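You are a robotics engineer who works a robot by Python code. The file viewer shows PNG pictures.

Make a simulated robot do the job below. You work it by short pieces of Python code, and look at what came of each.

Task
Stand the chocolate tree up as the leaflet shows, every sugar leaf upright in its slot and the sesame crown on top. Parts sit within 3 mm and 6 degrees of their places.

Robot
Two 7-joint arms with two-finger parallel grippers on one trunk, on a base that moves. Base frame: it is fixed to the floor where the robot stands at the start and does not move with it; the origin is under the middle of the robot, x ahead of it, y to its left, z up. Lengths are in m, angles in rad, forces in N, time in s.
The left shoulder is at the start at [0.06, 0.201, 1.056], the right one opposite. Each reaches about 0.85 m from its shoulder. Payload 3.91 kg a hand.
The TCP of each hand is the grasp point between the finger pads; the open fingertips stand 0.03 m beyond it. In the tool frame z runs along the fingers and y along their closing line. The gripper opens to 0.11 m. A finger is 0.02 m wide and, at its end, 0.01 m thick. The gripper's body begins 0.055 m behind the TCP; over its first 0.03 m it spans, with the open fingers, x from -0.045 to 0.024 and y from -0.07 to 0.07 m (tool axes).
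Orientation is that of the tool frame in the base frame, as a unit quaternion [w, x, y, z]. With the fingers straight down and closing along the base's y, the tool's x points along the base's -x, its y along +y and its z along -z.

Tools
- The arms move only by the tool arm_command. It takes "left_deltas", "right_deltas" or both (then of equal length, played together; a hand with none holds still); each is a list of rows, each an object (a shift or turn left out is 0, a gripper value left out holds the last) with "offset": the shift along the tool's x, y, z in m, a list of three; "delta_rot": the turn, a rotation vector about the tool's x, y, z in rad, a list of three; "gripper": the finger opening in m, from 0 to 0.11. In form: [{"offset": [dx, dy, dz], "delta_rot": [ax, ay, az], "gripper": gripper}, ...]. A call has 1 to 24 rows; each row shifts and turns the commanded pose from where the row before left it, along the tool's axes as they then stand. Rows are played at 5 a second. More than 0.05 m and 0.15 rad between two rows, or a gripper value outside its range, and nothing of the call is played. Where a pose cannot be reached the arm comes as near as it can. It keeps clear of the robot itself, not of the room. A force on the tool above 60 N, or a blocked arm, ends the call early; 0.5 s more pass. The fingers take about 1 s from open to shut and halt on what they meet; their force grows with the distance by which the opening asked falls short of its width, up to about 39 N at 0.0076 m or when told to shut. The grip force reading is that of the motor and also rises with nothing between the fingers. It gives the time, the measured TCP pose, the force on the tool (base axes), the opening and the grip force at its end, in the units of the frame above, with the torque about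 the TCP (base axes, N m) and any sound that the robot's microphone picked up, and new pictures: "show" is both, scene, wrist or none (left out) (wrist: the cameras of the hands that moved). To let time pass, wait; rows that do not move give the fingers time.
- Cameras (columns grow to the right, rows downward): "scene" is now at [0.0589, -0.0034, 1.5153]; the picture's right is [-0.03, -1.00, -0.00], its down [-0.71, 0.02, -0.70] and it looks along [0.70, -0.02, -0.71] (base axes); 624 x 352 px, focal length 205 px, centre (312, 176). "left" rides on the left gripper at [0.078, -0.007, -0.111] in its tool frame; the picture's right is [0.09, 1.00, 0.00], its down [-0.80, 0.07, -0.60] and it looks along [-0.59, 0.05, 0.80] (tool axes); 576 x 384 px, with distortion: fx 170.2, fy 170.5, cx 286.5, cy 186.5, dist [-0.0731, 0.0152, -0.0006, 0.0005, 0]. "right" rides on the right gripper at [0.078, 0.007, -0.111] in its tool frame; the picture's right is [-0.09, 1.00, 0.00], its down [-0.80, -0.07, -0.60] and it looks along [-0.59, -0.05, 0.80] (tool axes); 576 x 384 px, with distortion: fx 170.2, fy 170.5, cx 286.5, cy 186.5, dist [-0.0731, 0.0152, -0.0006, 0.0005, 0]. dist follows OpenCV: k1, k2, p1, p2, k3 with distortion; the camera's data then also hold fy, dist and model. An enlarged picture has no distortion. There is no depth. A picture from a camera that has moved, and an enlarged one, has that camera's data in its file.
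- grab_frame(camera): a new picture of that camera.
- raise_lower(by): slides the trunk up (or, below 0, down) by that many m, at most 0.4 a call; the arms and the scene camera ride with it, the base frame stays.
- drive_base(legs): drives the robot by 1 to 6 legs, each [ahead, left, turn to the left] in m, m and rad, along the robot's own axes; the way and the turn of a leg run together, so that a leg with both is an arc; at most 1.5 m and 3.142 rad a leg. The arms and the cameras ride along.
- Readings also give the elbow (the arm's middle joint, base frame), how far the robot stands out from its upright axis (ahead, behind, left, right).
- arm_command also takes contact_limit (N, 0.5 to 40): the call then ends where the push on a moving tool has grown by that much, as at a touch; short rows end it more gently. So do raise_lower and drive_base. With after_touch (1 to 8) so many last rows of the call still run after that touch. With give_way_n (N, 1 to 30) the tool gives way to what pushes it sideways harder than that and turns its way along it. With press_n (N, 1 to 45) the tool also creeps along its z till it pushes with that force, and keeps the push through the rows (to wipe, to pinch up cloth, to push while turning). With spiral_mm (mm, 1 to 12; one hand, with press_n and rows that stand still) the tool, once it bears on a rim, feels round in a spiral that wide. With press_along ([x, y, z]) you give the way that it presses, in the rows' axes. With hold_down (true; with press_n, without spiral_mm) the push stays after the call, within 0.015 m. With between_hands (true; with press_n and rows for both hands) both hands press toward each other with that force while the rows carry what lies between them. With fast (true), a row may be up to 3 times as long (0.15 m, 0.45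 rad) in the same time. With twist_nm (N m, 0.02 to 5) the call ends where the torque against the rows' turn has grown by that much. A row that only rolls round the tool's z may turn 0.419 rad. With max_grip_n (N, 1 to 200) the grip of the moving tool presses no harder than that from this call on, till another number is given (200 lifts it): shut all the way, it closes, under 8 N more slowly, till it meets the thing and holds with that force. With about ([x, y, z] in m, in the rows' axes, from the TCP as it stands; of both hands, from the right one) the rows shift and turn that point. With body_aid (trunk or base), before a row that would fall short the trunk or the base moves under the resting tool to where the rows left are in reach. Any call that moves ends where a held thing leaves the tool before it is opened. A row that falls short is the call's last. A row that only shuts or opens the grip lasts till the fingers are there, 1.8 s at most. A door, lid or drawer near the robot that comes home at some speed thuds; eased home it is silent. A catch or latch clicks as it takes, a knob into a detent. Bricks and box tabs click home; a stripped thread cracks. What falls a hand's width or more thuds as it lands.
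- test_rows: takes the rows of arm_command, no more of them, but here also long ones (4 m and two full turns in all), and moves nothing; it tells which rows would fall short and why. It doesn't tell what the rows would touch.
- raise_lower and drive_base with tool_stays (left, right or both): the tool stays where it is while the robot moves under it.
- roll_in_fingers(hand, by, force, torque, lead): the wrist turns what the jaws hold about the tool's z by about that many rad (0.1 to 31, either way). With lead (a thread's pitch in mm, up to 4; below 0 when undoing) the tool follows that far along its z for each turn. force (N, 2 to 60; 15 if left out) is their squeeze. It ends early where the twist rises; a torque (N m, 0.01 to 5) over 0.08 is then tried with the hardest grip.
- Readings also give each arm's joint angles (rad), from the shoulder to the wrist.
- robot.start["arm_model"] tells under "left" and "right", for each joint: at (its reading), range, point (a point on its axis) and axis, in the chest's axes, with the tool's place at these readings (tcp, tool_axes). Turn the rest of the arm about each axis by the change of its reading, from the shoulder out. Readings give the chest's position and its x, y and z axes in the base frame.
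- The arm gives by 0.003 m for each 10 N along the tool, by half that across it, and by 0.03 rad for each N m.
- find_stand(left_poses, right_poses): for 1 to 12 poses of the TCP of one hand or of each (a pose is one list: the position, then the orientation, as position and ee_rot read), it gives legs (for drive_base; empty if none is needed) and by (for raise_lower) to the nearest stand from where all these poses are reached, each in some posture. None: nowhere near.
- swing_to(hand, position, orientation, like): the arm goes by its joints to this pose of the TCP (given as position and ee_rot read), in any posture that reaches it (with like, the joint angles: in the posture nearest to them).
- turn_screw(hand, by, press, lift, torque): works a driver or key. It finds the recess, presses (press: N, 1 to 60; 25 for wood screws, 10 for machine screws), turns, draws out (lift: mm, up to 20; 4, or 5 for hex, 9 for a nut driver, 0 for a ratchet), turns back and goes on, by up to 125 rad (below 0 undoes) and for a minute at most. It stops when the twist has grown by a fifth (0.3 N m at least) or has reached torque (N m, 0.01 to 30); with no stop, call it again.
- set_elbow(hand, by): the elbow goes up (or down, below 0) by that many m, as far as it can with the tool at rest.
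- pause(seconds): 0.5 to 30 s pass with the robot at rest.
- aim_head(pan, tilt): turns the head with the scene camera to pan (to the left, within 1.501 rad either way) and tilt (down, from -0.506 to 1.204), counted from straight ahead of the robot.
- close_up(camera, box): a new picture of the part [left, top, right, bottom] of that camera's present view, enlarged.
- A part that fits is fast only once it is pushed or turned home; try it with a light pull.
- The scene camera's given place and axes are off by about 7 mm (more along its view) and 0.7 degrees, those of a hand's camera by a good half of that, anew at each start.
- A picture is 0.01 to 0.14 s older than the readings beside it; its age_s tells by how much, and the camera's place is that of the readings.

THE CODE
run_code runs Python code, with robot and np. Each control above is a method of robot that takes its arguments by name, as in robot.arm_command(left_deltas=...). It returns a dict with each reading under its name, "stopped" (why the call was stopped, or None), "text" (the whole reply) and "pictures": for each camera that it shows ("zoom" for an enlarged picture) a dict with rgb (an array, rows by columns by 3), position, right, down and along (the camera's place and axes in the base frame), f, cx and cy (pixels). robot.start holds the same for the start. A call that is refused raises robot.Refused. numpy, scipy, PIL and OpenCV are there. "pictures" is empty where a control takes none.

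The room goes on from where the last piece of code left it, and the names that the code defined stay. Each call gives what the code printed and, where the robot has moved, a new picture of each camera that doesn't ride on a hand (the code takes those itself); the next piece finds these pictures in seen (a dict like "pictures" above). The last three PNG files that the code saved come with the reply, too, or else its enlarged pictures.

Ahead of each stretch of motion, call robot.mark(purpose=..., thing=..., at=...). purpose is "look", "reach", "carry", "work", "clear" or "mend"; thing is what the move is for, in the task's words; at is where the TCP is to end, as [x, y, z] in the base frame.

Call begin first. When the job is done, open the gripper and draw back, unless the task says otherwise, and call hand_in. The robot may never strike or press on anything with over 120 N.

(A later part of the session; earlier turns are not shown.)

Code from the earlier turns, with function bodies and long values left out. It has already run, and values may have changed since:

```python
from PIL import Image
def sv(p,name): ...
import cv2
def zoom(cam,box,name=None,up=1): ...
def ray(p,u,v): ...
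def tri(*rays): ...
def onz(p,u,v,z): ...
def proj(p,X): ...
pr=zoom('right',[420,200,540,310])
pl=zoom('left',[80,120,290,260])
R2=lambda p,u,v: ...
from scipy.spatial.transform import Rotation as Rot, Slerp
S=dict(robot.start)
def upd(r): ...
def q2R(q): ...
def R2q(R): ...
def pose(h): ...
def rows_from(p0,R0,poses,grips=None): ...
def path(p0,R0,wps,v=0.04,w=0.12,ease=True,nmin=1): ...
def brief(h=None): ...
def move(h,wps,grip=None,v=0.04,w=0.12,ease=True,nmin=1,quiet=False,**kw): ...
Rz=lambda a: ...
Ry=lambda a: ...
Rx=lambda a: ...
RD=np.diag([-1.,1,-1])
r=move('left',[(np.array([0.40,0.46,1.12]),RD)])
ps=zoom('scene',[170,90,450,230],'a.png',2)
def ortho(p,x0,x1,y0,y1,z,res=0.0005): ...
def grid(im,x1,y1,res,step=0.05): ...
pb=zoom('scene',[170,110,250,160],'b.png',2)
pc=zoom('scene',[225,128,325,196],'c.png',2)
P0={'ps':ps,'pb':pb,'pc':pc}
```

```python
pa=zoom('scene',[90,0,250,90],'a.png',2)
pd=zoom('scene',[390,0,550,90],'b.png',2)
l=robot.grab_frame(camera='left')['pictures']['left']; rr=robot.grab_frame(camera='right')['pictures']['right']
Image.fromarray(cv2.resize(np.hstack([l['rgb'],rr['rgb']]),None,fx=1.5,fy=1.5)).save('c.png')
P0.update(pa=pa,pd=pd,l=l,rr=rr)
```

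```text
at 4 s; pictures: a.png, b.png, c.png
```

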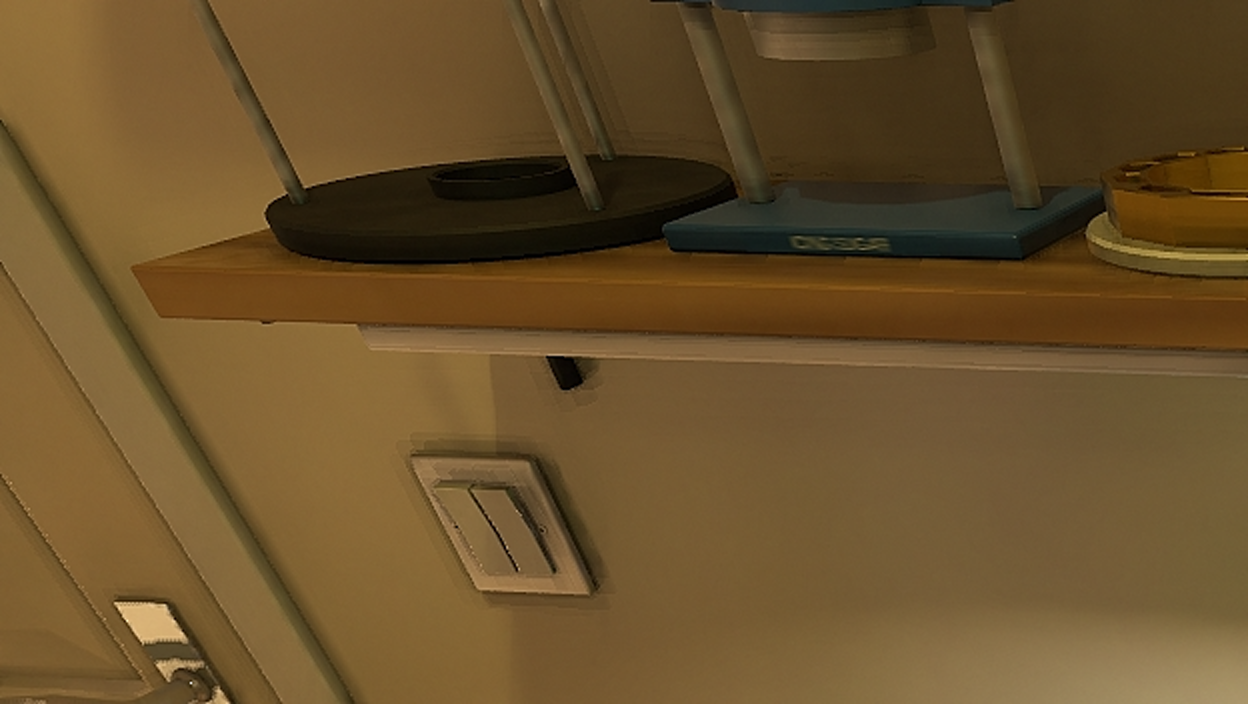

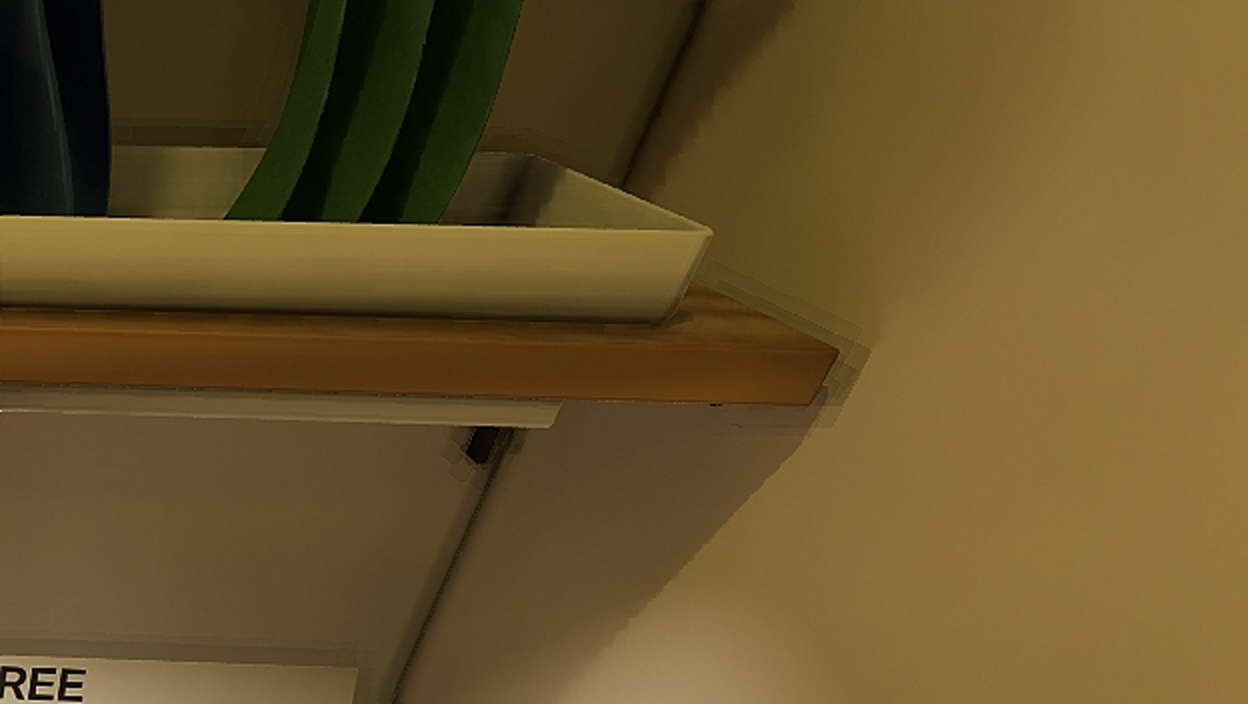

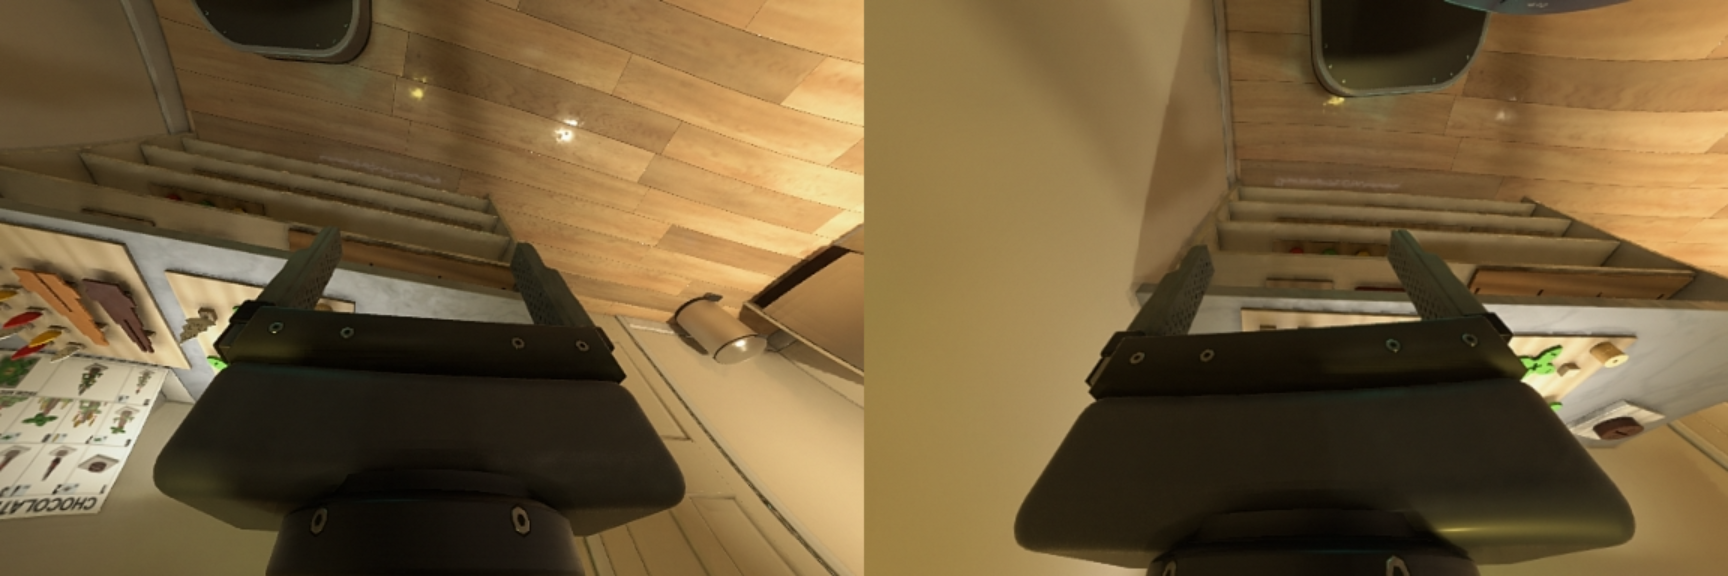

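```python
l=P0['l'];rr=P0['rr']
f=lambda p,u,v,o=0:ray(p,(u-o)/1.5,v/1.5)
# robot base front corners
print('base FR screw',tri(f(l,240,42),f(rr,1345,84,864)))
print('base FL screw',tri(f(l,318,43),f(rr,1435,80,864)))
for z in(0.1,0.2,0.3):
    print(z,[onz(rr,(u-864)/1.5,v/1.5,z).round(3) for u,v in[(1312,50),(1330,92),(1390,97),(1450,90),(1485,50)]])
print('wall floor',[onz(rr,(u-864)/1.5,v/1.5,0).round(3) for u,v in[(1225,5),(1230,100),(1238,185),(1530,200)]])
sc=seen['scene']
print('wall floor sc',[onz(sc,u,v,0).round(3) for u,v in[(394,281),(405,335),(200,260)]])
o,d=R2(P0['pa'],133,268);o2,d2=R2(P0['pd'],838,349)
for z in (1.30,1.33,1.36,1.39): print(z,(o+d*(z-o[2])/d[2]).round(3),(o2+d2*(z-o2[2])/d2[2]).round(3))
print('disc',[onz(P0['pb'],585/2,290/2,z).round(4) for z in(0.885,0.895,0.905)])
pr=zoom('right',[470,255,545,305],'a.png',2)
AM=robot.start['arm_model']
def fk(h,q,all=False):
    m=AM[h];T=np.eye(4);pts=[];axs=[]
    for i in range(7):
        a=np.array(m['axis'][i]);a=a/np.linalg.norm(a);p=np.array(m['point'][i])
        pts.append(T[:3,:3]@p+T[:3,3]);axs.append(T[:3,:3]@a)
        R=Rot.from_rotvec(a*(q[i]-m['at'][i])).as_matrix();A=np.eye(4);A[:3,:3]=R;A[:3,3]=p-R@p;T=T@A
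    P=T[:3,:3]@np.array(m['tcp'])+T[:3,3];R=T[:3,:3]@np.array(m['tool_axes']).T
    return (P,R,np.array(pts),np.array(axs)) if all else (P,R)
print(fk('left',S['left_joint angles'])[0]+S['chest position'],S['left_position'])
```

```text
base FR screw (array([ 0.2123, -0.1458,  0.2022]), [0.0007, 0.0007])
base FL screw (array([0.2138, 0.1155, 0.2501]), [0.0063, 0.0063])
0.1 [array([ 0.107, -0.237,  0.1  ]), array([ 0.228, -0.181,  0.1  ]), array([0.259, 0.031, 0.1  ]), array([0.25 , 0.243, 0.1  ]), array([0.145, 0.334, 0.1  ])]
0.2 [array([ 0.119, -0.244,  0.2  ]), array([ 0.229, -0.193,  0.2  ]), array([ 0.256, -0.   ,  0.2  ]), array([0.249, 0.192, 0.2  ]), array([0.153, 0.275, 0.2  ])]
0.3 [array([ 0.131, -0.25 ,  0.3  ]), array([ 0.23 , -0.204,  0.3  ]), array([ 0.254, -0.032,  0.3  ]), array([0.247, 0.14 , 0.3  ]), array([0.162, 0.215, 0.3  ])]
wall floor [array([-0.052, -0.513,  0.   ]), array([ 0.218, -0.554,  0.   ]), array([ 0.544, -0.59 ,  0.   ]), array([0.72 , 0.809, 0.   ])]
wall floor sc [array([ 0.525, -0.581,  0.   ]), array([ 0.229, -0.554,  0.   ]), array([0.705, 0.811, 0.   ])]
1.3 [1.235 0.935 1.3  ] [ 1.005 -0.78   1.3  ]
1.33 [1.071 0.804 1.33 ] [ 0.873 -0.671  1.33 ]
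1.36 [0.907 0.674 1.36 ] [ 0.741 -0.563  1.36 ]
1.39 [0.743 0.543 1.39 ] [ 0.609 -0.455  1.39 ]
disc [array([1.0524, 0.5551, 0.885 ]), array([1.0366, 0.5463, 0.895 ]), array([1.0209, 0.5374, 0.905 ])]
[0.39817347 0.46335126 1.12168988] [0.4003, 0.4615, 1.1206]
at 4 s; pictures: a.png
```

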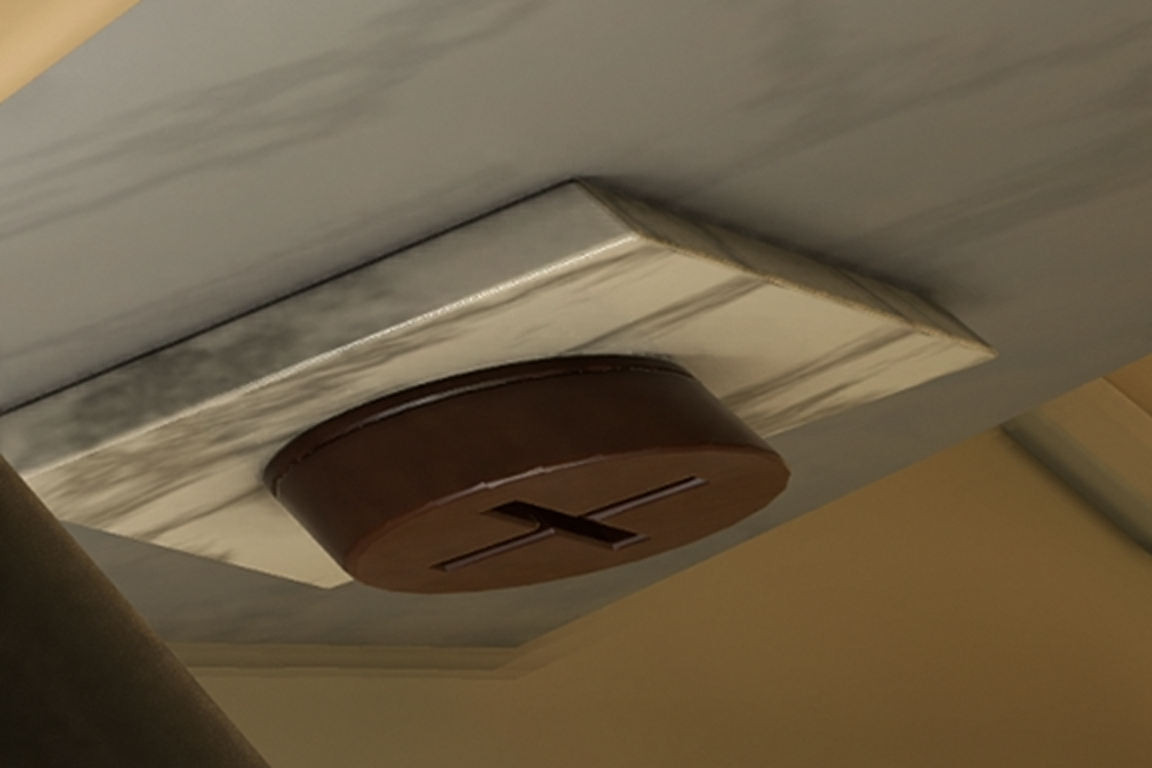

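```python
CA=np.radians(-7.0)
def uv2xy(u,v,z=None):
    a=np.array([u*np.cos(CA)-v*np.sin(CA),u*np.sin(CA)+v*np.cos(CA)])
    return a if z is None else np.array([a[0],a[1],z])
def xy2uv(p): return np.array([p[0]*np.cos(CA)+p[1]*np.sin(CA),-p[0]*np.sin(CA)+p[1]*np.cos(CA)])
def HR(yaw,tilt=0,roll=0):
    # fingers lean toward heading yaw (deg) by tilt from straight down; roll 0: camera below/behind, 180: camera above/ahead
    return Rz(yaw)@Ry(-tilt)@RD@Rz(roll)
from scipy.optimize import least_squares
def ik(h,P,R,stance,q0,zc=1.056,wq=0.02):
    B=Rz(np.degrees(stance[2]));c=np.array([stance[0],stance[1],zc])
    Pl=B.T@(P-c);Rl=B.T@R;rg=np.array(AM[h]['range'])
    def res(q):
        p,r=fk(h,q);return np.r_[(p-Pl)*10,Rot.from_matrix(r@Rl.T).as_rotvec()*3,wq*(q-q0)]
    s=least_squares(res,np.clip(q0,rg[:,0]+1e-3,rg[:,1]-1e-3),bounds=(rg[:,0],rg[:,1]))
    p,r,pts,_=fk(h,s.x,True)
    return s.x,np.linalg.norm(s.fun[:6]),np.min(np.minimum(s.x-rg[:,0],rg[:,1]-s.x)),B@pts[3]+c
print(HR(0,30)[:,2],HR(0,30)[:,0])
q0=np.array(S['right_joint angles'])
def chk(name,P,R,st,q=None,zc=1.056):
    q,e,m,el=ik('right',P,R,st,q0 if q is None else q,zc);print(name,q.round(2),'err %.3f margin %.2f'%(e,m),'elbow uv',xy2uv(el).round(2),el[2].round(2));return q
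stA=np.r_[uv2xy(0.22,0.55),np.radians(13)]
T=uv2xy(0.72,0.61)
print(stA,T)
chk('disc',np.array([1.025,0.54,0.9]),HR(15,38),stA)
chk('disc2',np.r_[T,0.9],HR(15,38),stA)
for y in(-32,58):
    for z in (0.97,1.2): chk('plate %d %.2f'%(y,z),np.r_[T,z],HR(y,70),stA)
for a in (13,103,193,283):
    d=np.array([np.cos(np.radians(a)),np.sin(np.radians(a))])
    for s_ in(90,-90):
        y=(a+s_+180)%360-180
        chk('leaf %d yaw %d'%(a,y),np.r_[T+0.078*d,0.99],HR(y,30,0),stA)
stP=np.r_[uv2xy(0.25,0.02),np.radians(13)]
for u,v in[(0.91,-0.33),(0.61,-0.33),(0.61,-0.25),(0.91,-0.25)]:
    for y in(83,-97): chk('pick %.2f %.2f %d'%(u,v,y),uv2xy(u,v,0.92),HR(y,0),stP)
chk('plate pick',np.array([0.72,-0.15,0.9]),HR(-7,-20),stP)
chk('plate pick',np.array([0.71,-0.25,0.9]),HR(-7,-20),stP)
```

```text
[ 0.5        0.        -0.8660254] [-0.8660254  0.        -0.5      ]
[0.28538829 0.51908913 0.2268928 ] [0.78897353 0.51770723]
disc [-0.24  1.06 -0.29  1.16 -0.36  0.32  0.33] err 0.000 margin 1.00 elbow uv [0.61 0.49] 1.24
disc2 [-0.83  0.8  -0.71  2.13  0.09 -0.19  0.18] err 0.001 margin 0.53 elbow uv [0.47 0.52] 1.34
plate -32 0.97 [-0.78  0.93 -0.22  1.93 -1.57  1.29  2.61] err 0.001 margin 0.40 elbow uv [0.49 0.55] 1.31
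plate -32 1.20 [-0.93  0.47 -0.22  1.71 -1.41  1.46  1.92] err 0.000 margin 0.55 elbow uv [0.43 0.43] 1.38
plate 58 0.97 [ 0.3   0.56  0.14  2.18 -1.11 -0.69  0.1 ] err 0.001 margin 0.47 elbow uv [0.55 0.3 ] 1.31
plate 58 1.20 [-0.26  0.03 -0.17  1.94  1.09  0.53 -1.66] err 0.002 margin 0.71 elbow uv [0.39 0.28] 1.37
leaf 13 yaw 103 [ 0.16  0.78  0.36  1.28 -0.09  1.11 -1.44] err 0.000 margin 0.90 elbow uv [0.6  0.35] 1.27
leaf 13 yaw -77 [-0.7   1.06 -0.63  1.1  -0.3   1.37  1.95] err 0.000 margin 0.63 elbow uv [0.51 0.57] 1.28
leaf 103 yaw -167 [-0.82  1.37 -1.36  1.01  0.87  1.98  3.  ] err 0.002 margin 0.00 elbow uv [0.49 0.65] 1.2
leaf 103 yaw 13 [-0.91  0.62 -0.5   1.88 -0.6   0.46  0.95] err 0.001 margin 0.77 elbow uv [0.44 0.47] 1.37
leaf 193 yaw -77 [-1.07  0.78 -0.74  1.75 -0.32  1.16  2.15] err 0.000 margin 0.84 elbow uv [0.41 0.53] 1.35
leaf 193 yaw 103 [ 0.18  0.38  0.29  1.93  0.09  0.84 -1.54] err 0.001 margin 0.72 elbow uv [0.5 0.3] 1.34
leaf 283 yaw 13 [-0.51  0.36 -0.45  2.02 -0.64  0.36  0.58] err 0.001 margin 0.64 elbow uv [0.46 0.37] 1.37
leaf 283 yaw -167 [-0.48  0.97 -0.82  1.15  0.24  1.72  2.98] err 0.001 margin 0.02 elbow uv [0.56 0.52] 1.28
pick 0.91 -0.33 83 [ 0.62  0.76  0.02  1.   -0.32  1.19 -1.74] err 0.001 margin 0.81 elbow uv [ 0.62 -0.28] 1.24
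pick 0.91 -0.33 -97 [ 0.38  0.8  -0.49  1.    0.08  1.17  1.2 ] err 0.001 margin 0.84 elbow uv [ 0.64 -0.23] 1.25
pick 0.61 -0.33 83 [ 0.36  0.06 -0.58  2.16 -0.28  0.66 -1.96] err 0.001 margin 0.49 elbow uv [ 0.43 -0.26] 1.37
pick 0.61 -0.33 -97 [ 0.17  0.07 -0.79  2.16 -0.25  0.66  1.15] err 0.000 margin 0.49 elbow uv [ 0.44 -0.25] 1.37
pick 0.61 -0.25 83 [ 0.12  0.03 -0.54  2.3  -0.44  0.65 -1.54] err 0.001 margin 0.35 elbow uv [ 0.42 -0.26] 1.37
pick 0.61 -0.25 -97 [ 0.04  0.03 -0.62  2.3  -0.44  0.65  1.59] err 0.001 margin 0.35 elbow uv [ 0.42 -0.25] 1.37
pick 0.91 -0.25 83 [ 0.48  0.74  0.02  1.12 -0.36  1.14 -1.56] err 0.001 margin 0.87 elbow uv [ 0.63 -0.25] 1.26
pick 0.91 -0.25 -97 [ 0.2   0.79 -0.53  1.12  0.08  1.11  1.34] err 0.000 margin 0.90 elbow uv [ 0.64 -0.19] 1.26
plate pick [-0.07  0.67 -0.26  1.66 -0.11  1.13  0.31] err 0.000 margin 0.88 elbow uv [ 0.6  -0.15] 1.31
plate pick [ 0.1   0.59 -0.32  1.68 -0.16  1.13  0.11] err 0.000 margin 0.88 elbow uv [ 0.59 -0.19] 1.31
at 4 s; pictures: none, as the robot has not moved
```

```python
def leg_to(st):
    x,y,h=S['robot x, y, heading'];d=Rz(-np.degrees(h))[:2,:2]@(np.array(st[:2])-[x,y]);th=st[2]-h
    if abs(th)>1e-4:
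        V=np.array([[np.sin(th),-(1-np.cos(th))],[1-np.cos(th),np.sin(th)]])/th;d=np.linalg.solve(V,d)
    return [float(d[0]),float(d[1]),float(th)]
def drive(st,**kw):
    r=upd(robot.drive_base(legs=[leg_to(st)],**kw));brief('right');return r
stA=np.r_[uv2xy(0.24,0.58),np.radians(13)]
print(leg_to(stA))
robot.mark(purpose='reach',thing='base of the chocolate tree',at=[1.03,0.545,0.90])
r=drive(stA);print(r['text'])
```

```text
[0.36825419774402113, 0.5096637548203828, 0.22489280275926285]
right p [0.6816, 0.312, 1.0655] q [0.0, -0.112, 0.994, 0.0] F [0.6, 0.0, -0.4] M [-0.02, 0.01, -0.03] w 0.1097 g 0.0 J [-0.209, -0.129, -0.305, 2.0, -0.407, 1.258, 0.033] el [0.3941, 0.2328, 1.3694]
t 7.6 stopped None base [0.3053, 0.5457, 0.225] chest [0.3058, 0.5496, 1.0551]
time_s: 7.6
left_position: [0.5906, 1.0876, 1.1202]
left_ee_rot: [0.0, -0.113, 0.994, -0.001]
left_ft_force: [-0.7, 0.3, 0.1]
left_moment: [-0.01, 0.0, -0.04]
left_grip_width: 0.1101
left_grasp_force: 0.1
left_joint angles: [0.059, 0.192, -0.447, 1.361, -0.227, 1.442, -0.482]
left_elbow: [0.3568, 0.8827, 1.3672]
right_position: [0.6816, 0.312, 1.0655]
right_ee_rot: [0.0, -0.112, 0.994, 0.0]
right_ft_force: [0.6, 0.0, -0.4]
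right_moment: [-0.02, 0.01, -0.03]
right_grip_width: 0.1097
right_grasp_force: 0.0
right_joint angles: [-0.209, -0.129, -0.305, 2.0, -0.407, 1.258, 0.033]
right_elbow: [0.3941, 0.2328, 1.3694]
trunk travel left (down, up): [-0.5, 0.09]
robot x, y, heading: [0.3053, 0.5457, 0.225]
stands out: [0.45, 0.287, 0.533, 0.389]
chest position: [0.3058, 0.5496, 1.0551]
chest axes: [[0.9748, 0.223, -0.0012], [-0.223, 0.9748, -0.0003], [0.0011, 0.0006, 1.0]]
head pan, tilt: [-0.024, 0.789]
at 8 s; pictures: scene
```

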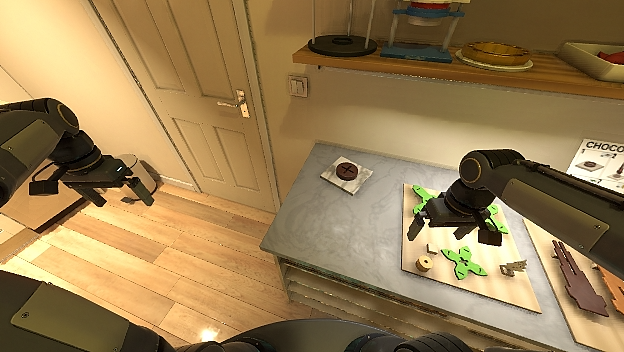

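```python
import pickle
DB={}
def mosaic(cam,box,mag=5,key=None):
    # virtual pinhole picture; box in the camera's present view
    W,H=(624,352) if cam=='scene' else (576,384)
    tw,th=W/mag,H/mag
    nx=max(1,int(np.ceil((box[2]-box[0]-tw)/(tw*0.8)))+1);ny=max(1,int(np.ceil((box[3]-box[1]-th)/(th*0.8)))+1)
    xs=np.linspace(box[0],box[2]-tw,nx) if nx>1 else [(box[0]+box[2]-tw)/2]
    ys=np.linspace(box[1],box[3]-th,ny) if ny>1 else [(box[1]+box[3]-th)/2]
    tiles=[]
    for y in ys:
        for x in xs:
            x=min(max(x,0),W-tw);y=min(max(y,0),H-th)
            tiles.append(robot.close_up(camera=cam,box=[int(round(x)),int(round(y)),int(round(x+tw)),int(round(y+th))])['pictures']['zoom'])
    F=np.median([t['f'] for t in tiles])
    ext=np.array([[(0-t['cx'])/t['f'],(0-t['cy'])/t['f'],(t['rgb'].shape[1]-1-t['cx'])/t['f'],(t['rgb'].shape[0]-1-t['cy'])/t['f']] for t in tiles])
    x0,y0=ext[:,:2].min(0);x1,y1=ext[:,2:].max(0)
    Wm,Hm=int((x1-x0)*F)+1,int((y1-y0)*F)+1;cx,cy=-x0*F,-y0*F
    acc=np.zeros((Hm,Wm,3),np.float32);ws=np.zeros((Hm,Wm),np.float32)
    for t in tiles:
        s=F/t['f'];M=np.array([[s,0,cx-s*t['cx']],[0,s,cy-s*t['cy']]])
        h,w=t['rgb'].shape[:2];wt=np.outer(np.minimum(np.arange(h),np.arange(h)[::-1])+.01,np.minimum(np.arange(w),np.arange(w)[::-1])+.01).astype(np.float32)
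        ww=cv2.warpAffine(wt,M,(Wm,Hm));acc+=cv2.warpAffine(t['rgb'].astype(np.float32),M,(Wm,Hm),flags=cv2.INTER_CUBIC,borderMode=cv2.BORDER_REPLICATE)*ww[...,None];ws+=ww
    t=tiles[0];out={k:np.array(t[k]) for k in('position','right','down','along')}
    out.update(rgb=np.clip(acc/np.maximum(ws,1e-6)[...,None],0,255).astype(np.uint8),f=F,cx=cx,cy=cy,cam=cam,S=dict(S))
    out['raw']=[out[k].copy() for k in('position','right','down','along')]
    if key: DB[key]=out
    return out
def show(p,name,box=None,up=1,gam=1.0):
    im=p['rgb'] if isinstance(p,dict) else p
    if box is not None: im=im[box[1]:box[3],box[0]:box[2]]
    if gam!=1: im=(255*(im/255.)**gam).astype(np.uint8)
    if up!=1: im=cv2.resize(im,None,fx=up,fy=up,interpolation=cv2.INTER_CUBIC if up>1 else cv2.INTER_AREA)
    Image.fromarray(im).save(name)
m=mosaic('scene',[295,140,399,200],6,'s1_base');show(m,'a.png',up=2);print(m['f'],m['cx'],m['cy'],m['rgb'].shape)
m=mosaic('scene',[395,180,560,320],6,'s1_tray');show(m,'b.png');print(m['rgb'].shape)
m=mosaic('right',[100,20,480,215],4,'r1');show(m,'c.png',up=0.8);print(m['rgb'].shape,m['f'])
print('shelf',tri(R2(P0['pa'],133,268),ray(r['pictures']['scene'],292,54)))
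```

```text
1221.7 103.2 214.8 (358, 624, 3)
(835, 987, 3)
(767, 1504, 3) 610.3
shelf (array([1.0003, 0.7473, 1.3435]), [0.0005, 0.0005])
at 8 s; pictures: a.png, b.png, c.png
```

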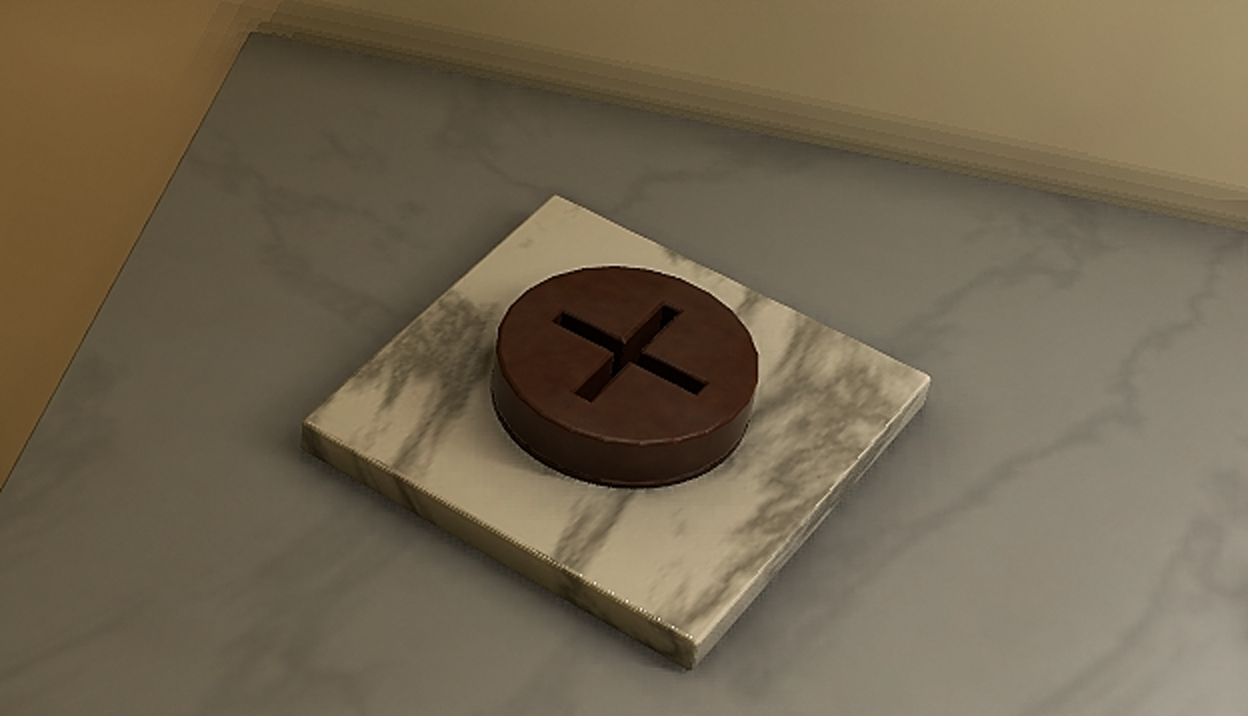

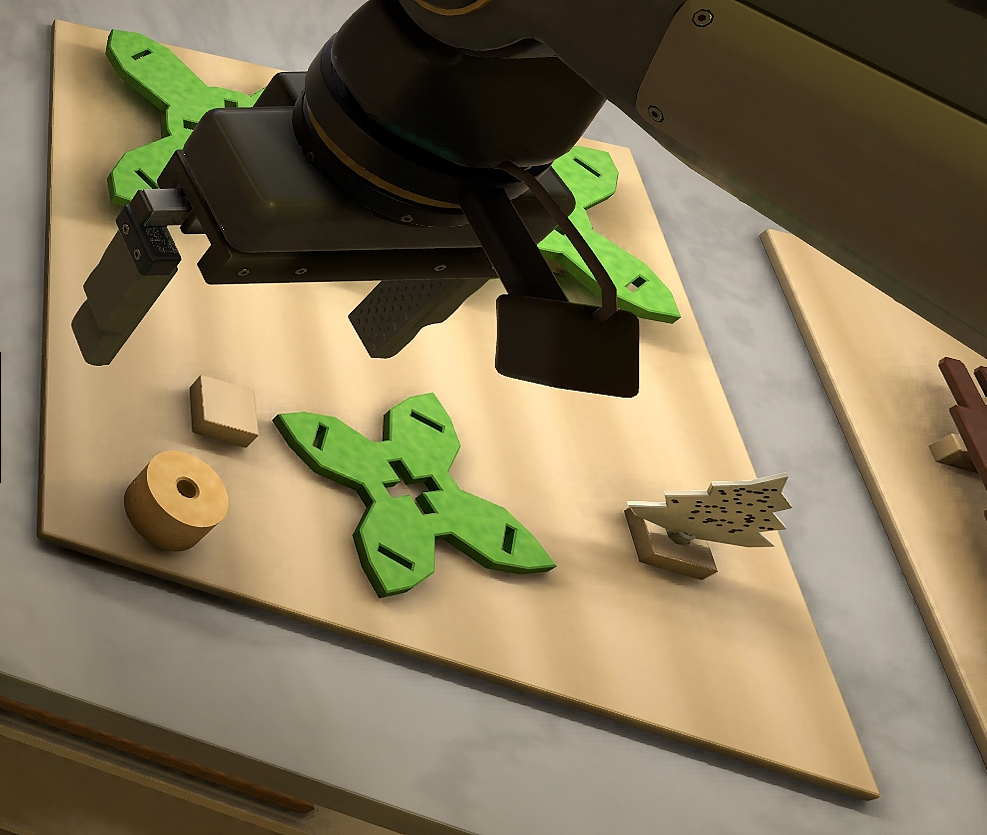

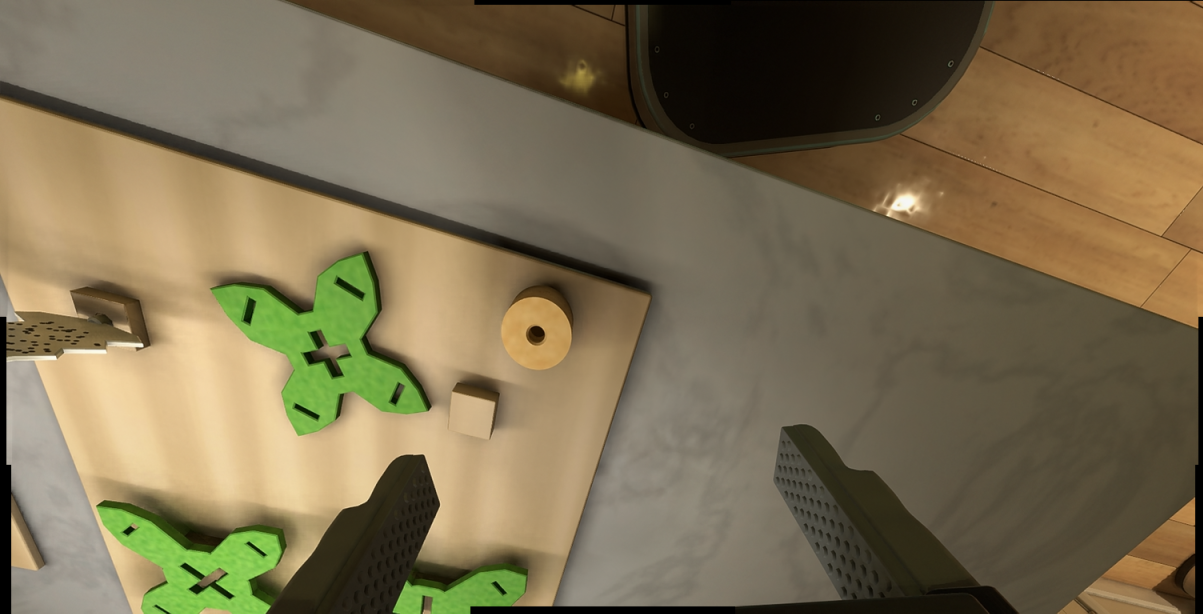

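```python
m=DB['s1_base'];pb=P0['pb']
for n,a,b in[('far',(612,190),(556,195)),('right',(922,290),(929,377)),('near',(603,519),(697,641)),('left',(277,402),(303,422)),('nearbot',(614,550),(692,670)),('c',(585,290),(630,352))]:
    print(n,tri(R2(pb,*a),R2(m,*b)))
for u,v in[(498,345),(759,365),(630,266),(630,444)]: print(onz(m,u/2,v/2,0.897).round(4))
ms=DB['s1_tray'];pc=P0['pc'];r1=DB['r1']
for n,a,b,c in[('cap',(279,502),(188,488),(536,335)),('trayFL',(132,597),(38,533),(651,297)),('startip',(738,521),(556,566),(211,290))]:
    print(n,tri(R2(pc,*a),ray(ms,*b)),tri(ray(ms,*b),ray(r1,c[0]/.8,c[1]/.8)),tri(R2(pc,*a),ray(r1,c[0]/.8,c[1]/.8)))
```

```text
far (array([1.1347, 0.5725, 0.8818]), [0.0009, 0.0009])
right (array([1.0578, 0.4255, 0.8808]), [0.001, 0.001])
near (array([0.9112, 0.5029, 0.8808]), [0.0015, 0.0015])
left (array([0.9877, 0.6506, 0.8806]), [0.0014, 0.0014])
nearbot (array([0.9089, 0.5027, 0.8683]), [0.0014, 0.0014])
c (array([1.0213, 0.537 , 0.9062]), [0.0012, 0.0012])
[1.0269 0.584  0.897 ]
[1.0352 0.4892 0.897 ]
[1.0807 0.5398 0.897 ]
[0.9852 0.5323 0.897 ]
cap (array([0.6695, 0.2771, 0.9052]), [0.0013, 0.0013]) (array([0.6774, 0.2778, 0.9036]), [0.006, 0.006]) (array([0.6847, 0.2819, 0.8907]), [0.003, 0.003])
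trayFL (array([0.6478, 0.3405, 0.8723]), [0.0003, 0.0003]) (array([0.6571, 0.3405, 0.8657]), [0.0063, 0.0063]) (array([0.6636, 0.3471, 0.8558]), [0.0025, 0.0025])
startip (array([0.6776, 0.0945, 0.8808]), [0.0011, 0.0011]) (array([0.7051, 0.058 , 0.8277]), [0.0028, 0.0028]) (array([0.6895, 0.0946, 0.8715]), [0.0037, 0.0037])
at 8 s; pictures: none, as the robot has not moved
```

```python
def test(h,wps,v=0.045,w=0.14):
    p0,R0=pose(h);rows=rows_from(p0,R0,[(np.array(a,float),b) for a,b in wps])
    r=robot.test_rows(**{h+'_deltas':rows});print(r['text'])
Rg=HR(15,27)
test('right',[(np.array([0.96,0.52,0.98]),Rg),(np.array([1.02,0.54,0.905]),Rg),(uv2xy(0.70,0.60,0.91),Rg)])
robot.mark(purpose='reach',thing='base of the chocolate tree',at=[1.02,0.54,0.905])
r=move('right',[(np.array([0.975,0.526,0.985]),Rg)])
m=mosaic('right',[150,60,430,225],5,'r2');show(m,'a.png');print(m['rgb'].shape,m['f'])
```

```text
every row is in reach
right p [0.9733, 0.5251, 0.9859] q [0.23, -0.127, 0.965, 0.029] F [0.6, 0.5, -0.1] M [0.03, -0.01, -0.02] w 0.1097 g 0.0 J [-0.262, 0.737, -0.22, 1.363, -0.358, 0.641, 0.255] el [0.6323, 0.3851, 1.3106]
t 10.9 stopped None base [0.3053, 0.5456, 0.225] chest [0.3062, 0.5493, 1.0566]
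 err mm [-1.7 -0.9  0.9] deg [-0.19  0.16 -0.04]
(825, 1425, 3) 794.2
at 11 s; pictures: scene, a.png
```

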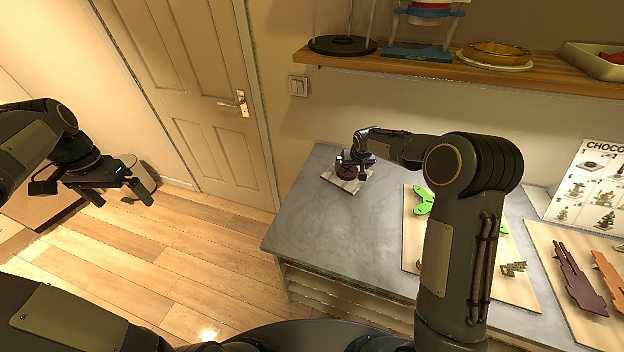

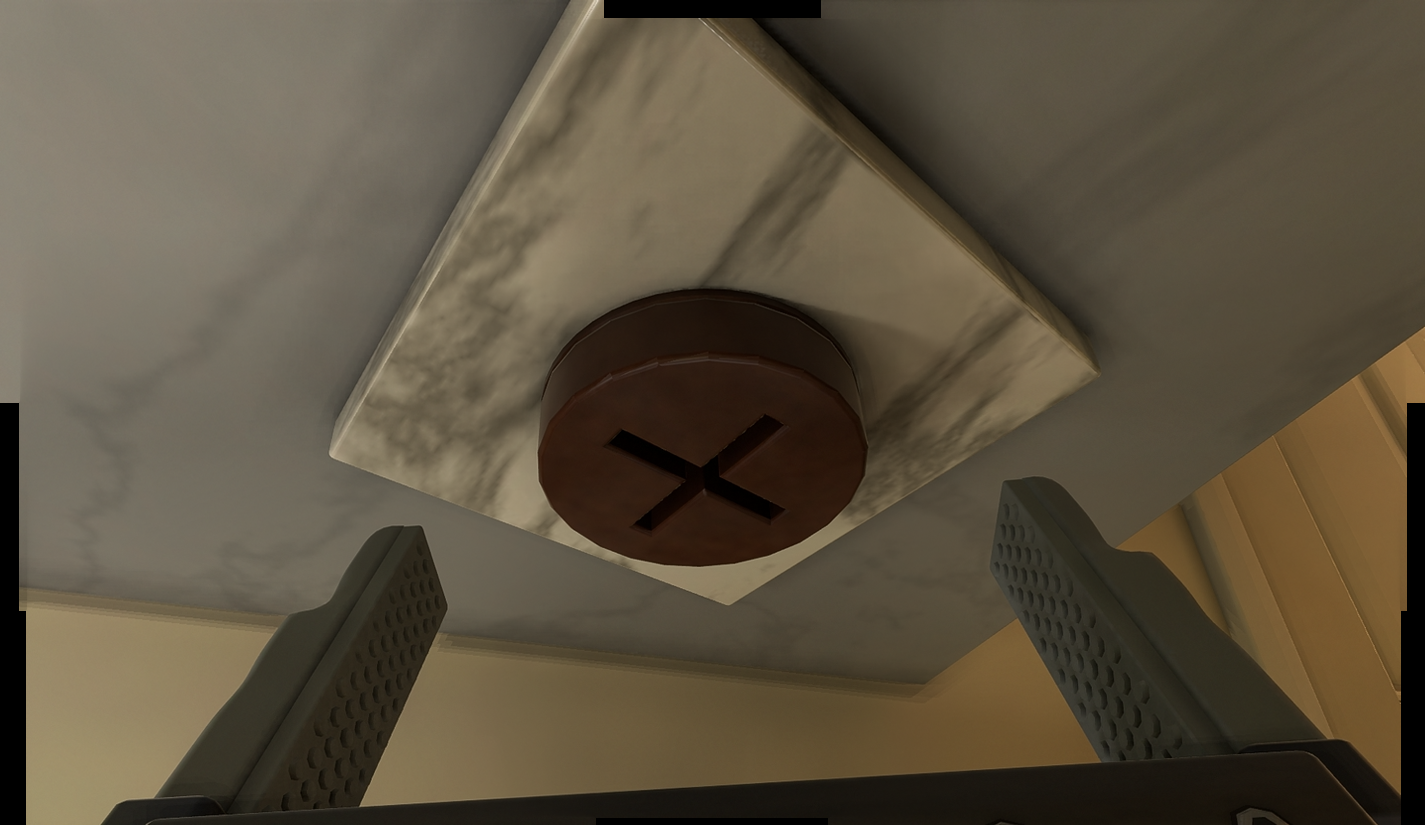

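```python
def crops(p,pts,name,r=20,up=5,gam=0.7,cols=6):
    ims=[]
    for n,(u,v) in pts.items():
        M=np.array([[up,0,r*up-up*u],[0,up,r*up-up*v]],float)
        im=cv2.warpAffine(p['rgb'],M,(2*r*up,2*r*up),flags=cv2.INTER_CUBIC)
        im=(255*(im/255.)**gam).astype(np.uint8)
        c=r*up
        for a,b in[((c-14,c),(c-5,c)),((c+5,c),(c+14,c)),((c,c-14),(c,c-5)),((c,c+5),(c,c+14))]: cv2.line(im,a,b,(0,255,255),1)
        cv2.putText(im,'%s %.0f,%.0f'%(n,u,v),(2,12),0,0.42,(255,255,0),1);im[:,-1]=0;im[-1]=0;ims.append(im)
    while len(ims)%cols: ims.append(ims[0]*0)
    out=np.vstack([np.hstack(ims[i:i+cols]) for i in range(0,len(ims),cols)])
    if name: Image.fromarray(out).save(name)
    return out
for k,p in[('s0_base',P0['pb']),('s0_tray',P0['pc']),('s0_all',P0['ps'])]:
    p=dict(p);p['cam']='scene';p['raw']=[np.array(p[j]) for j in('position','right','down','along')];DB[k]=p
h2=lambda d:{k:(u/2-.25,v/2-.25) for k,(u,v) in d.items()}
OBS={}
OBS['s0_base']=h2({'sl_far':(612,190),'sl_right':(922,290),'sl_near':(603,519),'sl_left':(277,402),'ctr_bl':(372,99)})
OBS['s1_base']=h2({'sl_far':(556,195),'sl_right':(929,377),'sl_near':(697,641),'sl_left':(303,422),'ctr_bl':(251,33),'x1':(553,322),'x2':(563,311),'x3':(665,302),'x4':(683,310),'x5':(709,383),'x6':(700,395),'x7':(592,402),'x8':(574,394)})
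OBS['r2']={'sl_far':(729,605),'sl_right':(331,456),'sl_left':(1099,373),'x5':(604,444),'x6':(621,429),'x7':(765,414),'x8':(784,425),'x1':(786,511),'x2':(771,522),'x3':(650,532),'x4':(632,525)}
FT={'r2':{'Ln':(421,527),'Lf':(447,607),'Rn':(1004,481),'Rf':(991,567)}}
a=crops(DB['r2'],{**OBS['r2'],**FT['r2']},'a.png',gam=0.55);crops(DB['s1_base'],OBS['s1_base'],'b.png',r=10,up=10,gam=0.55)
m=DB['r2'];p,R=pose('right');w=S['right_grip_width']
for n,t in[('Ln',(.01,-w/2,.03)),('Lf',(-.01,-w/2,.03)),('Rn',(.01,w/2,.03)),('Rf',(-.01,w/2,.03))]: print(n,proj(m,p+R@t))
print(R.T@(m['position']-p),R.T@np.array([m['right'],m['down'],m['along']]).T)
```

```text
Ln [425.70138036 517.35502065]
Lf [452.73496592 599.97336229]
Rn [982.24461021 472.19321369]
Rf [970.32211081 561.06057915]
[ 0.0804091   0.00598932 -0.1117599 ] [[-0.08976556 -0.80127982 -0.59147228]
 [ 0.99598931 -0.07123784 -0.05470719]
 [ 0.00170992 -0.59411797  0.80441929]]
at 11 s; pictures: a.png, b.png
```

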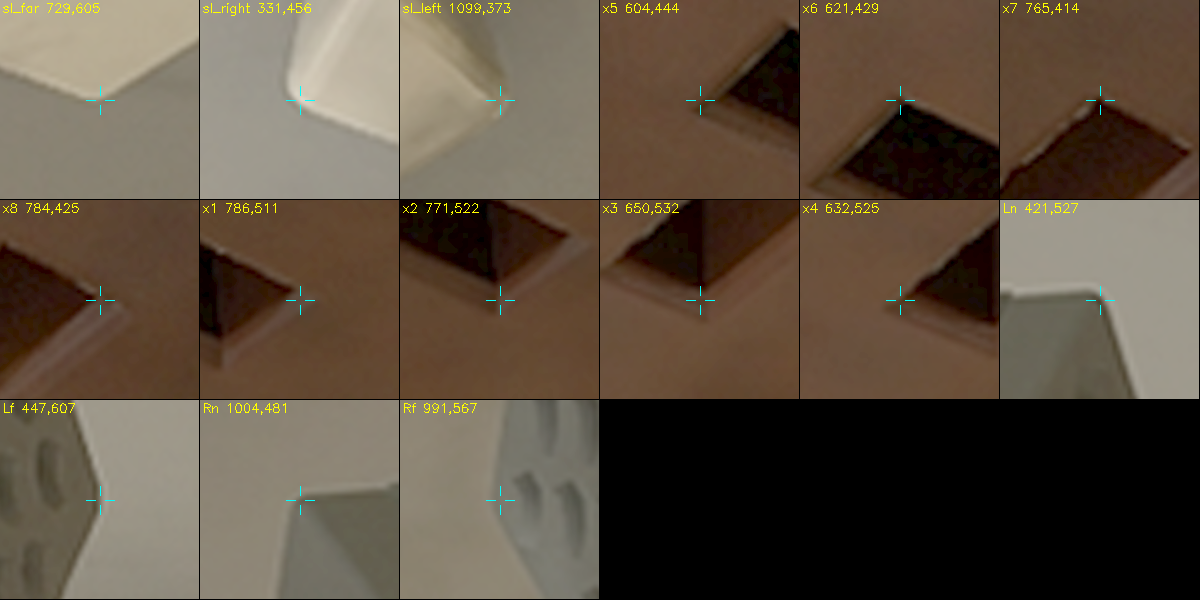

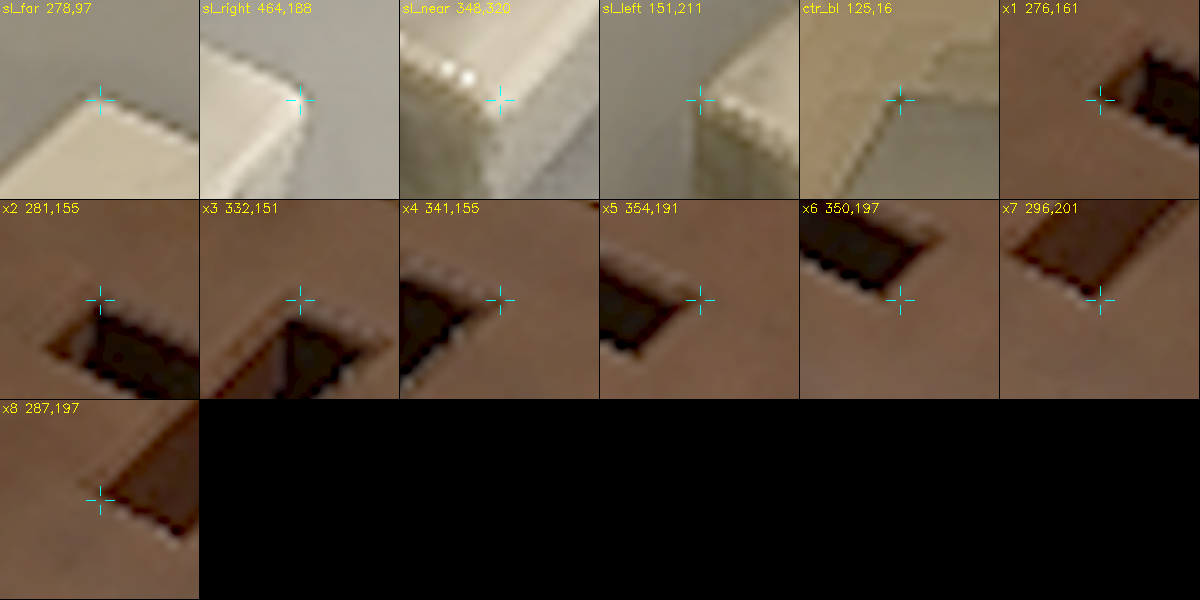

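```python
g=robot.grab_frame(camera='right');print({k:v for k,v in g.items() if k not in('pictures',)})
c=g['pictures']['right'];print(c['position'],DB['r2']['position'])
r=upd(robot.pause(seconds=0.5));brief('right')
p,R=pose('right');c=robot.grab_frame(camera='right')['pictures']['right'];print(c['position'],R.T@(c['position']-p))
m=DB['r1'];p=np.array(m['S']['right_position']);R=q2R(m['S']['right_ee_rot']);print(R.T@(m['position']-p),R.T@np.array([m['right'],m['down'],m['along']]).T)
m=P0['rr'];p=np.array([0.3138,-0.3144,1.0665]);R=q2R([-0.001,0,1,0]);print(R.T@(m['position']-p),R.T@np.array([m['right'],m['down'],m['along']]).T)
```

```text
{'stopped': None, 'text': 'taken', 'taken': ''}
[0.8537 0.4995 1.0494] [0.8537 0.4995 1.0494]
right p [0.9734, 0.5252, 0.986] q [0.23, -0.127, 0.965, 0.029] F [0.9, -0.3, -0.7] M [-0.02, -0.02, -0.01] w 0.1097 g 0.1 J [-0.262, 0.737, -0.22, 1.363, -0.358, 0.641, 0.255] el [0.6301, 0.3832, 1.3118]
t 11.4 stopped None base [0.3053, 0.5456, 0.225] chest [0.3063, 0.5493, 1.0566]
[0.8538 0.4997 1.0494] [ 0.08043102  0.00608617 -0.11165921]
[ 0.0784306   0.00600345 -0.1111    ] [[-8.77699314e-02 -8.01923604e-01 -5.90913771e-01]
 [ 9.96145642e-01 -7.09280118e-02 -5.16902840e-02]
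 [-6.00000000e-04 -5.93100000e-01  8.05100000e-01]]
[ 0.07742065  0.0064     -0.11024538] [[-8.92998214e-02 -8.01714995e-01 -5.91011020e-01]
 [ 9.96000000e-01 -7.19000000e-02 -5.28000000e-02]
 [-1.78599821e-04 -5.93304615e-01  8.04919589e-01]]
at 11 s; pictures: scene
```

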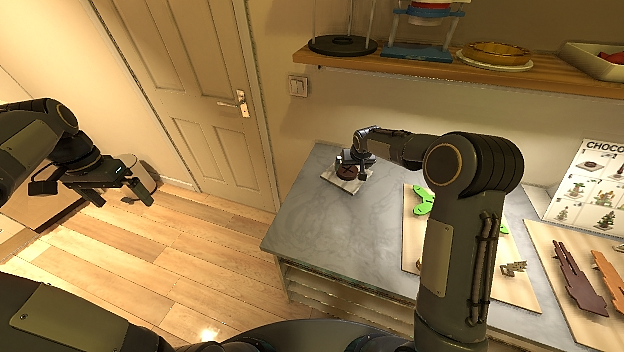

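```python
for n,p in[('start',robot.start['pictures']['scene']),('s0',P0['ps']),('s1',DB['s1_base']),('now',seen['scene'])]: print(n,p['position'],p['along'],p['right'])
print(P0['rr']['position'],pr['position'],P0['rr']['along'])
CAL={'scene':np.zeros(6),'right':np.zeros(6),'left':np.zeros(6)}
MNT_R=np.array([[-0.0890,-0.8016,-0.5911],[0.9960,-0.0713,-0.0530],[0.0003,-0.5935,0.8048]]);U,_,Vt=np.linalg.svd(MNT_R);MNT_R=U@Vt
MNT_P=np.array([0.0782,0.0065,-0.1110])
def campose(p,cal=None,d=None):
    pos=np.array(p['raw'][0],float);Rm=np.array(p['raw'][1:],float).T;U,_,Vt=np.linalg.svd(Rm);Rm=U@Vt
    c=(cal or CAL)[p['cam']]
    pos=pos+Rm@c[:3];Rm=Rm@Rot.from_rotvec(c[3:]).as_matrix()
    if d is not None: pos=pos+d[:3];Rm=Rot.from_rotvec(d[3:]).as_matrix()@Rm
    return pos,Rm
def fix(p,d=None):
    pos,Rm=campose(p,None,d);p.update(position=pos,right=Rm[:,0],down=Rm[:,1],along=Rm[:,2]);return p
def toolcam(p,cal=None):
    # the picture with the camera's pose in the tool frame
    c=(cal or CAL)['right'];pos=MNT_P+MNT_R@c[:3];Rm=MNT_R@Rot.from_rotvec(c[3:]).as_matrix()
    q=dict(p);q.update(position=pos,right=Rm[:,0],down=Rm[:,1],along=Rm[:,2]);return q
def BA(keys,sp=0.0007,sr=0.0007,px=1.0,verbose=True,ftw=1.0):
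    names={}
    for k in keys:
        for n in OBS[k]: names.setdefault(n,[]).append(k)
    names=[n for n,v in names.items() if len(v)>1]
    X0=np.array([tri(*[ray(fix(DB[k]),*OBS[k][n]) for k in keys if n in OBS[k]])[0] for n in names])
    grp=sorted({(DB[k]['cam'],tuple(DB[k]['raw'][0].round(4))) for k in keys});gi={k:grp.index((DB[k]['cam'],tuple(DB[k]['raw'][0].round(4)))) for k in keys}
    x0=np.r_[CAL['scene'],CAL['right'],np.zeros(3),np.zeros(6*len(grp)),X0.ravel()]
    def un(x): return {'scene':x[:6],'right':x[6:12]},x[12:15],x[15:15+6*len(grp)].reshape(-1,6),x[15+6*len(grp):].reshape(-1,3)
    def res(x,lab=False):
        cal,ft,D,X=un(x);out=[];L=[]
        for k in keys:
            p=DB[k];pos,Rm=campose(p,cal,D[gi[k]])
            for n,uv in OBS[k].items():
                if n in names:
                    c=Rm.T@(X[names.index(n)]-pos);out+=[(p['cx']+p['f']*c[0]/c[2]-uv[0])/px,(p['cy']+p['f']*c[1]/c[2]-uv[1])/px];L.append((k,n))
        for k,ob in FT.items():
            q=toolcam(DB[k],cal);w=DB[k]['S']['right_grip_width']
            for n,uv in ob.items():
                t=np.array([(0.01+ft[0])*(1 if n[1]=='n' else -1),(w/2+ft[1])*(1 if n[0]=='R' else -1),0.03+ft[2]]);out+=list(ftw*(proj(q,t)-uv)/1.5);L.append((k,n))
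        if lab: return L,np.array(out).reshape(-1,2)
        return np.r_[out,cal['scene']/([.005]*3+[.008]*3),cal['right']/([.003]*3+[.005]*3),ft/[.001,.001,.001],(D/([sp]*3+[sr]*3)).ravel()]
    s=least_squares(res,x0,loss='soft_l1',f_scale=2,x_scale=0.001)
    cal,ft,D,X=un(s.x);cov=np.linalg.inv(s.jac.T@s.jac);sd=np.sqrt(np.diag(cov))
    CAL.update(cal);PT={n:X[i] for i,n in enumerate(names)}
    for k in DB: fix(DB[k],D[gi[k]] if k in gi else None)
    if verbose:
        for i,c in enumerate(('scene','right')): print(c,(cal[c][:3]*1e3).round(2),np.degrees(cal[c][3:]).round(3),'sd',(sd[6*i:6*i+3]*1e3).round(2),np.degrees(sd[6*i+3:6*i+6]).round(3))
        print('ft',(ft*1e3).round(2),'cost',s.cost.round(1))
        for k in keys: print(' ',k,(D[gi[k]][:3]*1e3).round(2),np.degrees(D[gi[k]][3:]).round(3))
        L,r_=res(s.x,True);print('rms',np.sqrt((r_**2).mean()).round(2),[(l_,x.round(1)) for l_,x in zip(L,r_) if np.abs(x).max()>2.5])
    return PT
OBS['s0_tray']=h2({'cap':(279,502),'tLFL':(132,597),'tLFR':(1007,668),'tLBL':(408,76),'tLBR':(1078,116),'st1':(738,521),'st2':(523,581),'st3':(478,432),'blk1':(384,405),'blk2':(447,410),'blk3':(430,451),'blk4':(366,447),'crown':(883,338)})
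OBS['s1_tray']={'cap':(188,488),'tLFL':(38,533),'tLFR':(879,794),'tLBL':(54,19),'tLBR':(631,149),'st1':(556,566),'st2':(386,593),'st3':(275,415),'blk1':(200,375),'blk2':(254,391),'blk3':(257,432),'blk4':(202,416)}
OBS['r1']={k:(u/.8,v/.8) for k,(u,v) in {'cap':(536,335),'tLFL':(651,297),'st1':(211,290),'st2':(364,254),'st3':(428,411),'blk1':(490,439),'blk2':(448,430),'blk3':(452,391),'blk4':(496,400)}.items()}
crops(DB['s0_tray'],OBS['s0_tray'],'a.png',r=10,up=10);crops(DB['s1_tray'],OBS['s1_tray'],'b.png',r=10,up=10);crops(DB['r1'],OBS['r1'],'c.png',r=10,up=10)
```

```text
start [ 0.0589 -0.0034  1.5153] [ 0.7036 -0.0172 -0.7104] [-2.510e-02 -9.997e-01 -8.000e-04]
s0 [ 0.0584 -0.0019  1.5153] [ 0.7038 -0.0178 -0.7102] [-2.510e-02 -9.997e-01  2.000e-04]
s1 [0.3619 0.5593 1.5153] [ 0.6899  0.1395 -0.7103] [ 1.985e-01 -9.801e-01  3.000e-04]
now [0.3629 0.5599 1.5152] [ 0.6895  0.1391 -0.7109] [ 1.984e-01 -9.801e-01  7.000e-04]
[ 0.2366 -0.308   1.1769] [ 0.2366 -0.308   1.1769] [ 0.5894 -0.0528 -0.8061]
at 11 s; pictures: a.png, b.png, c.png
```

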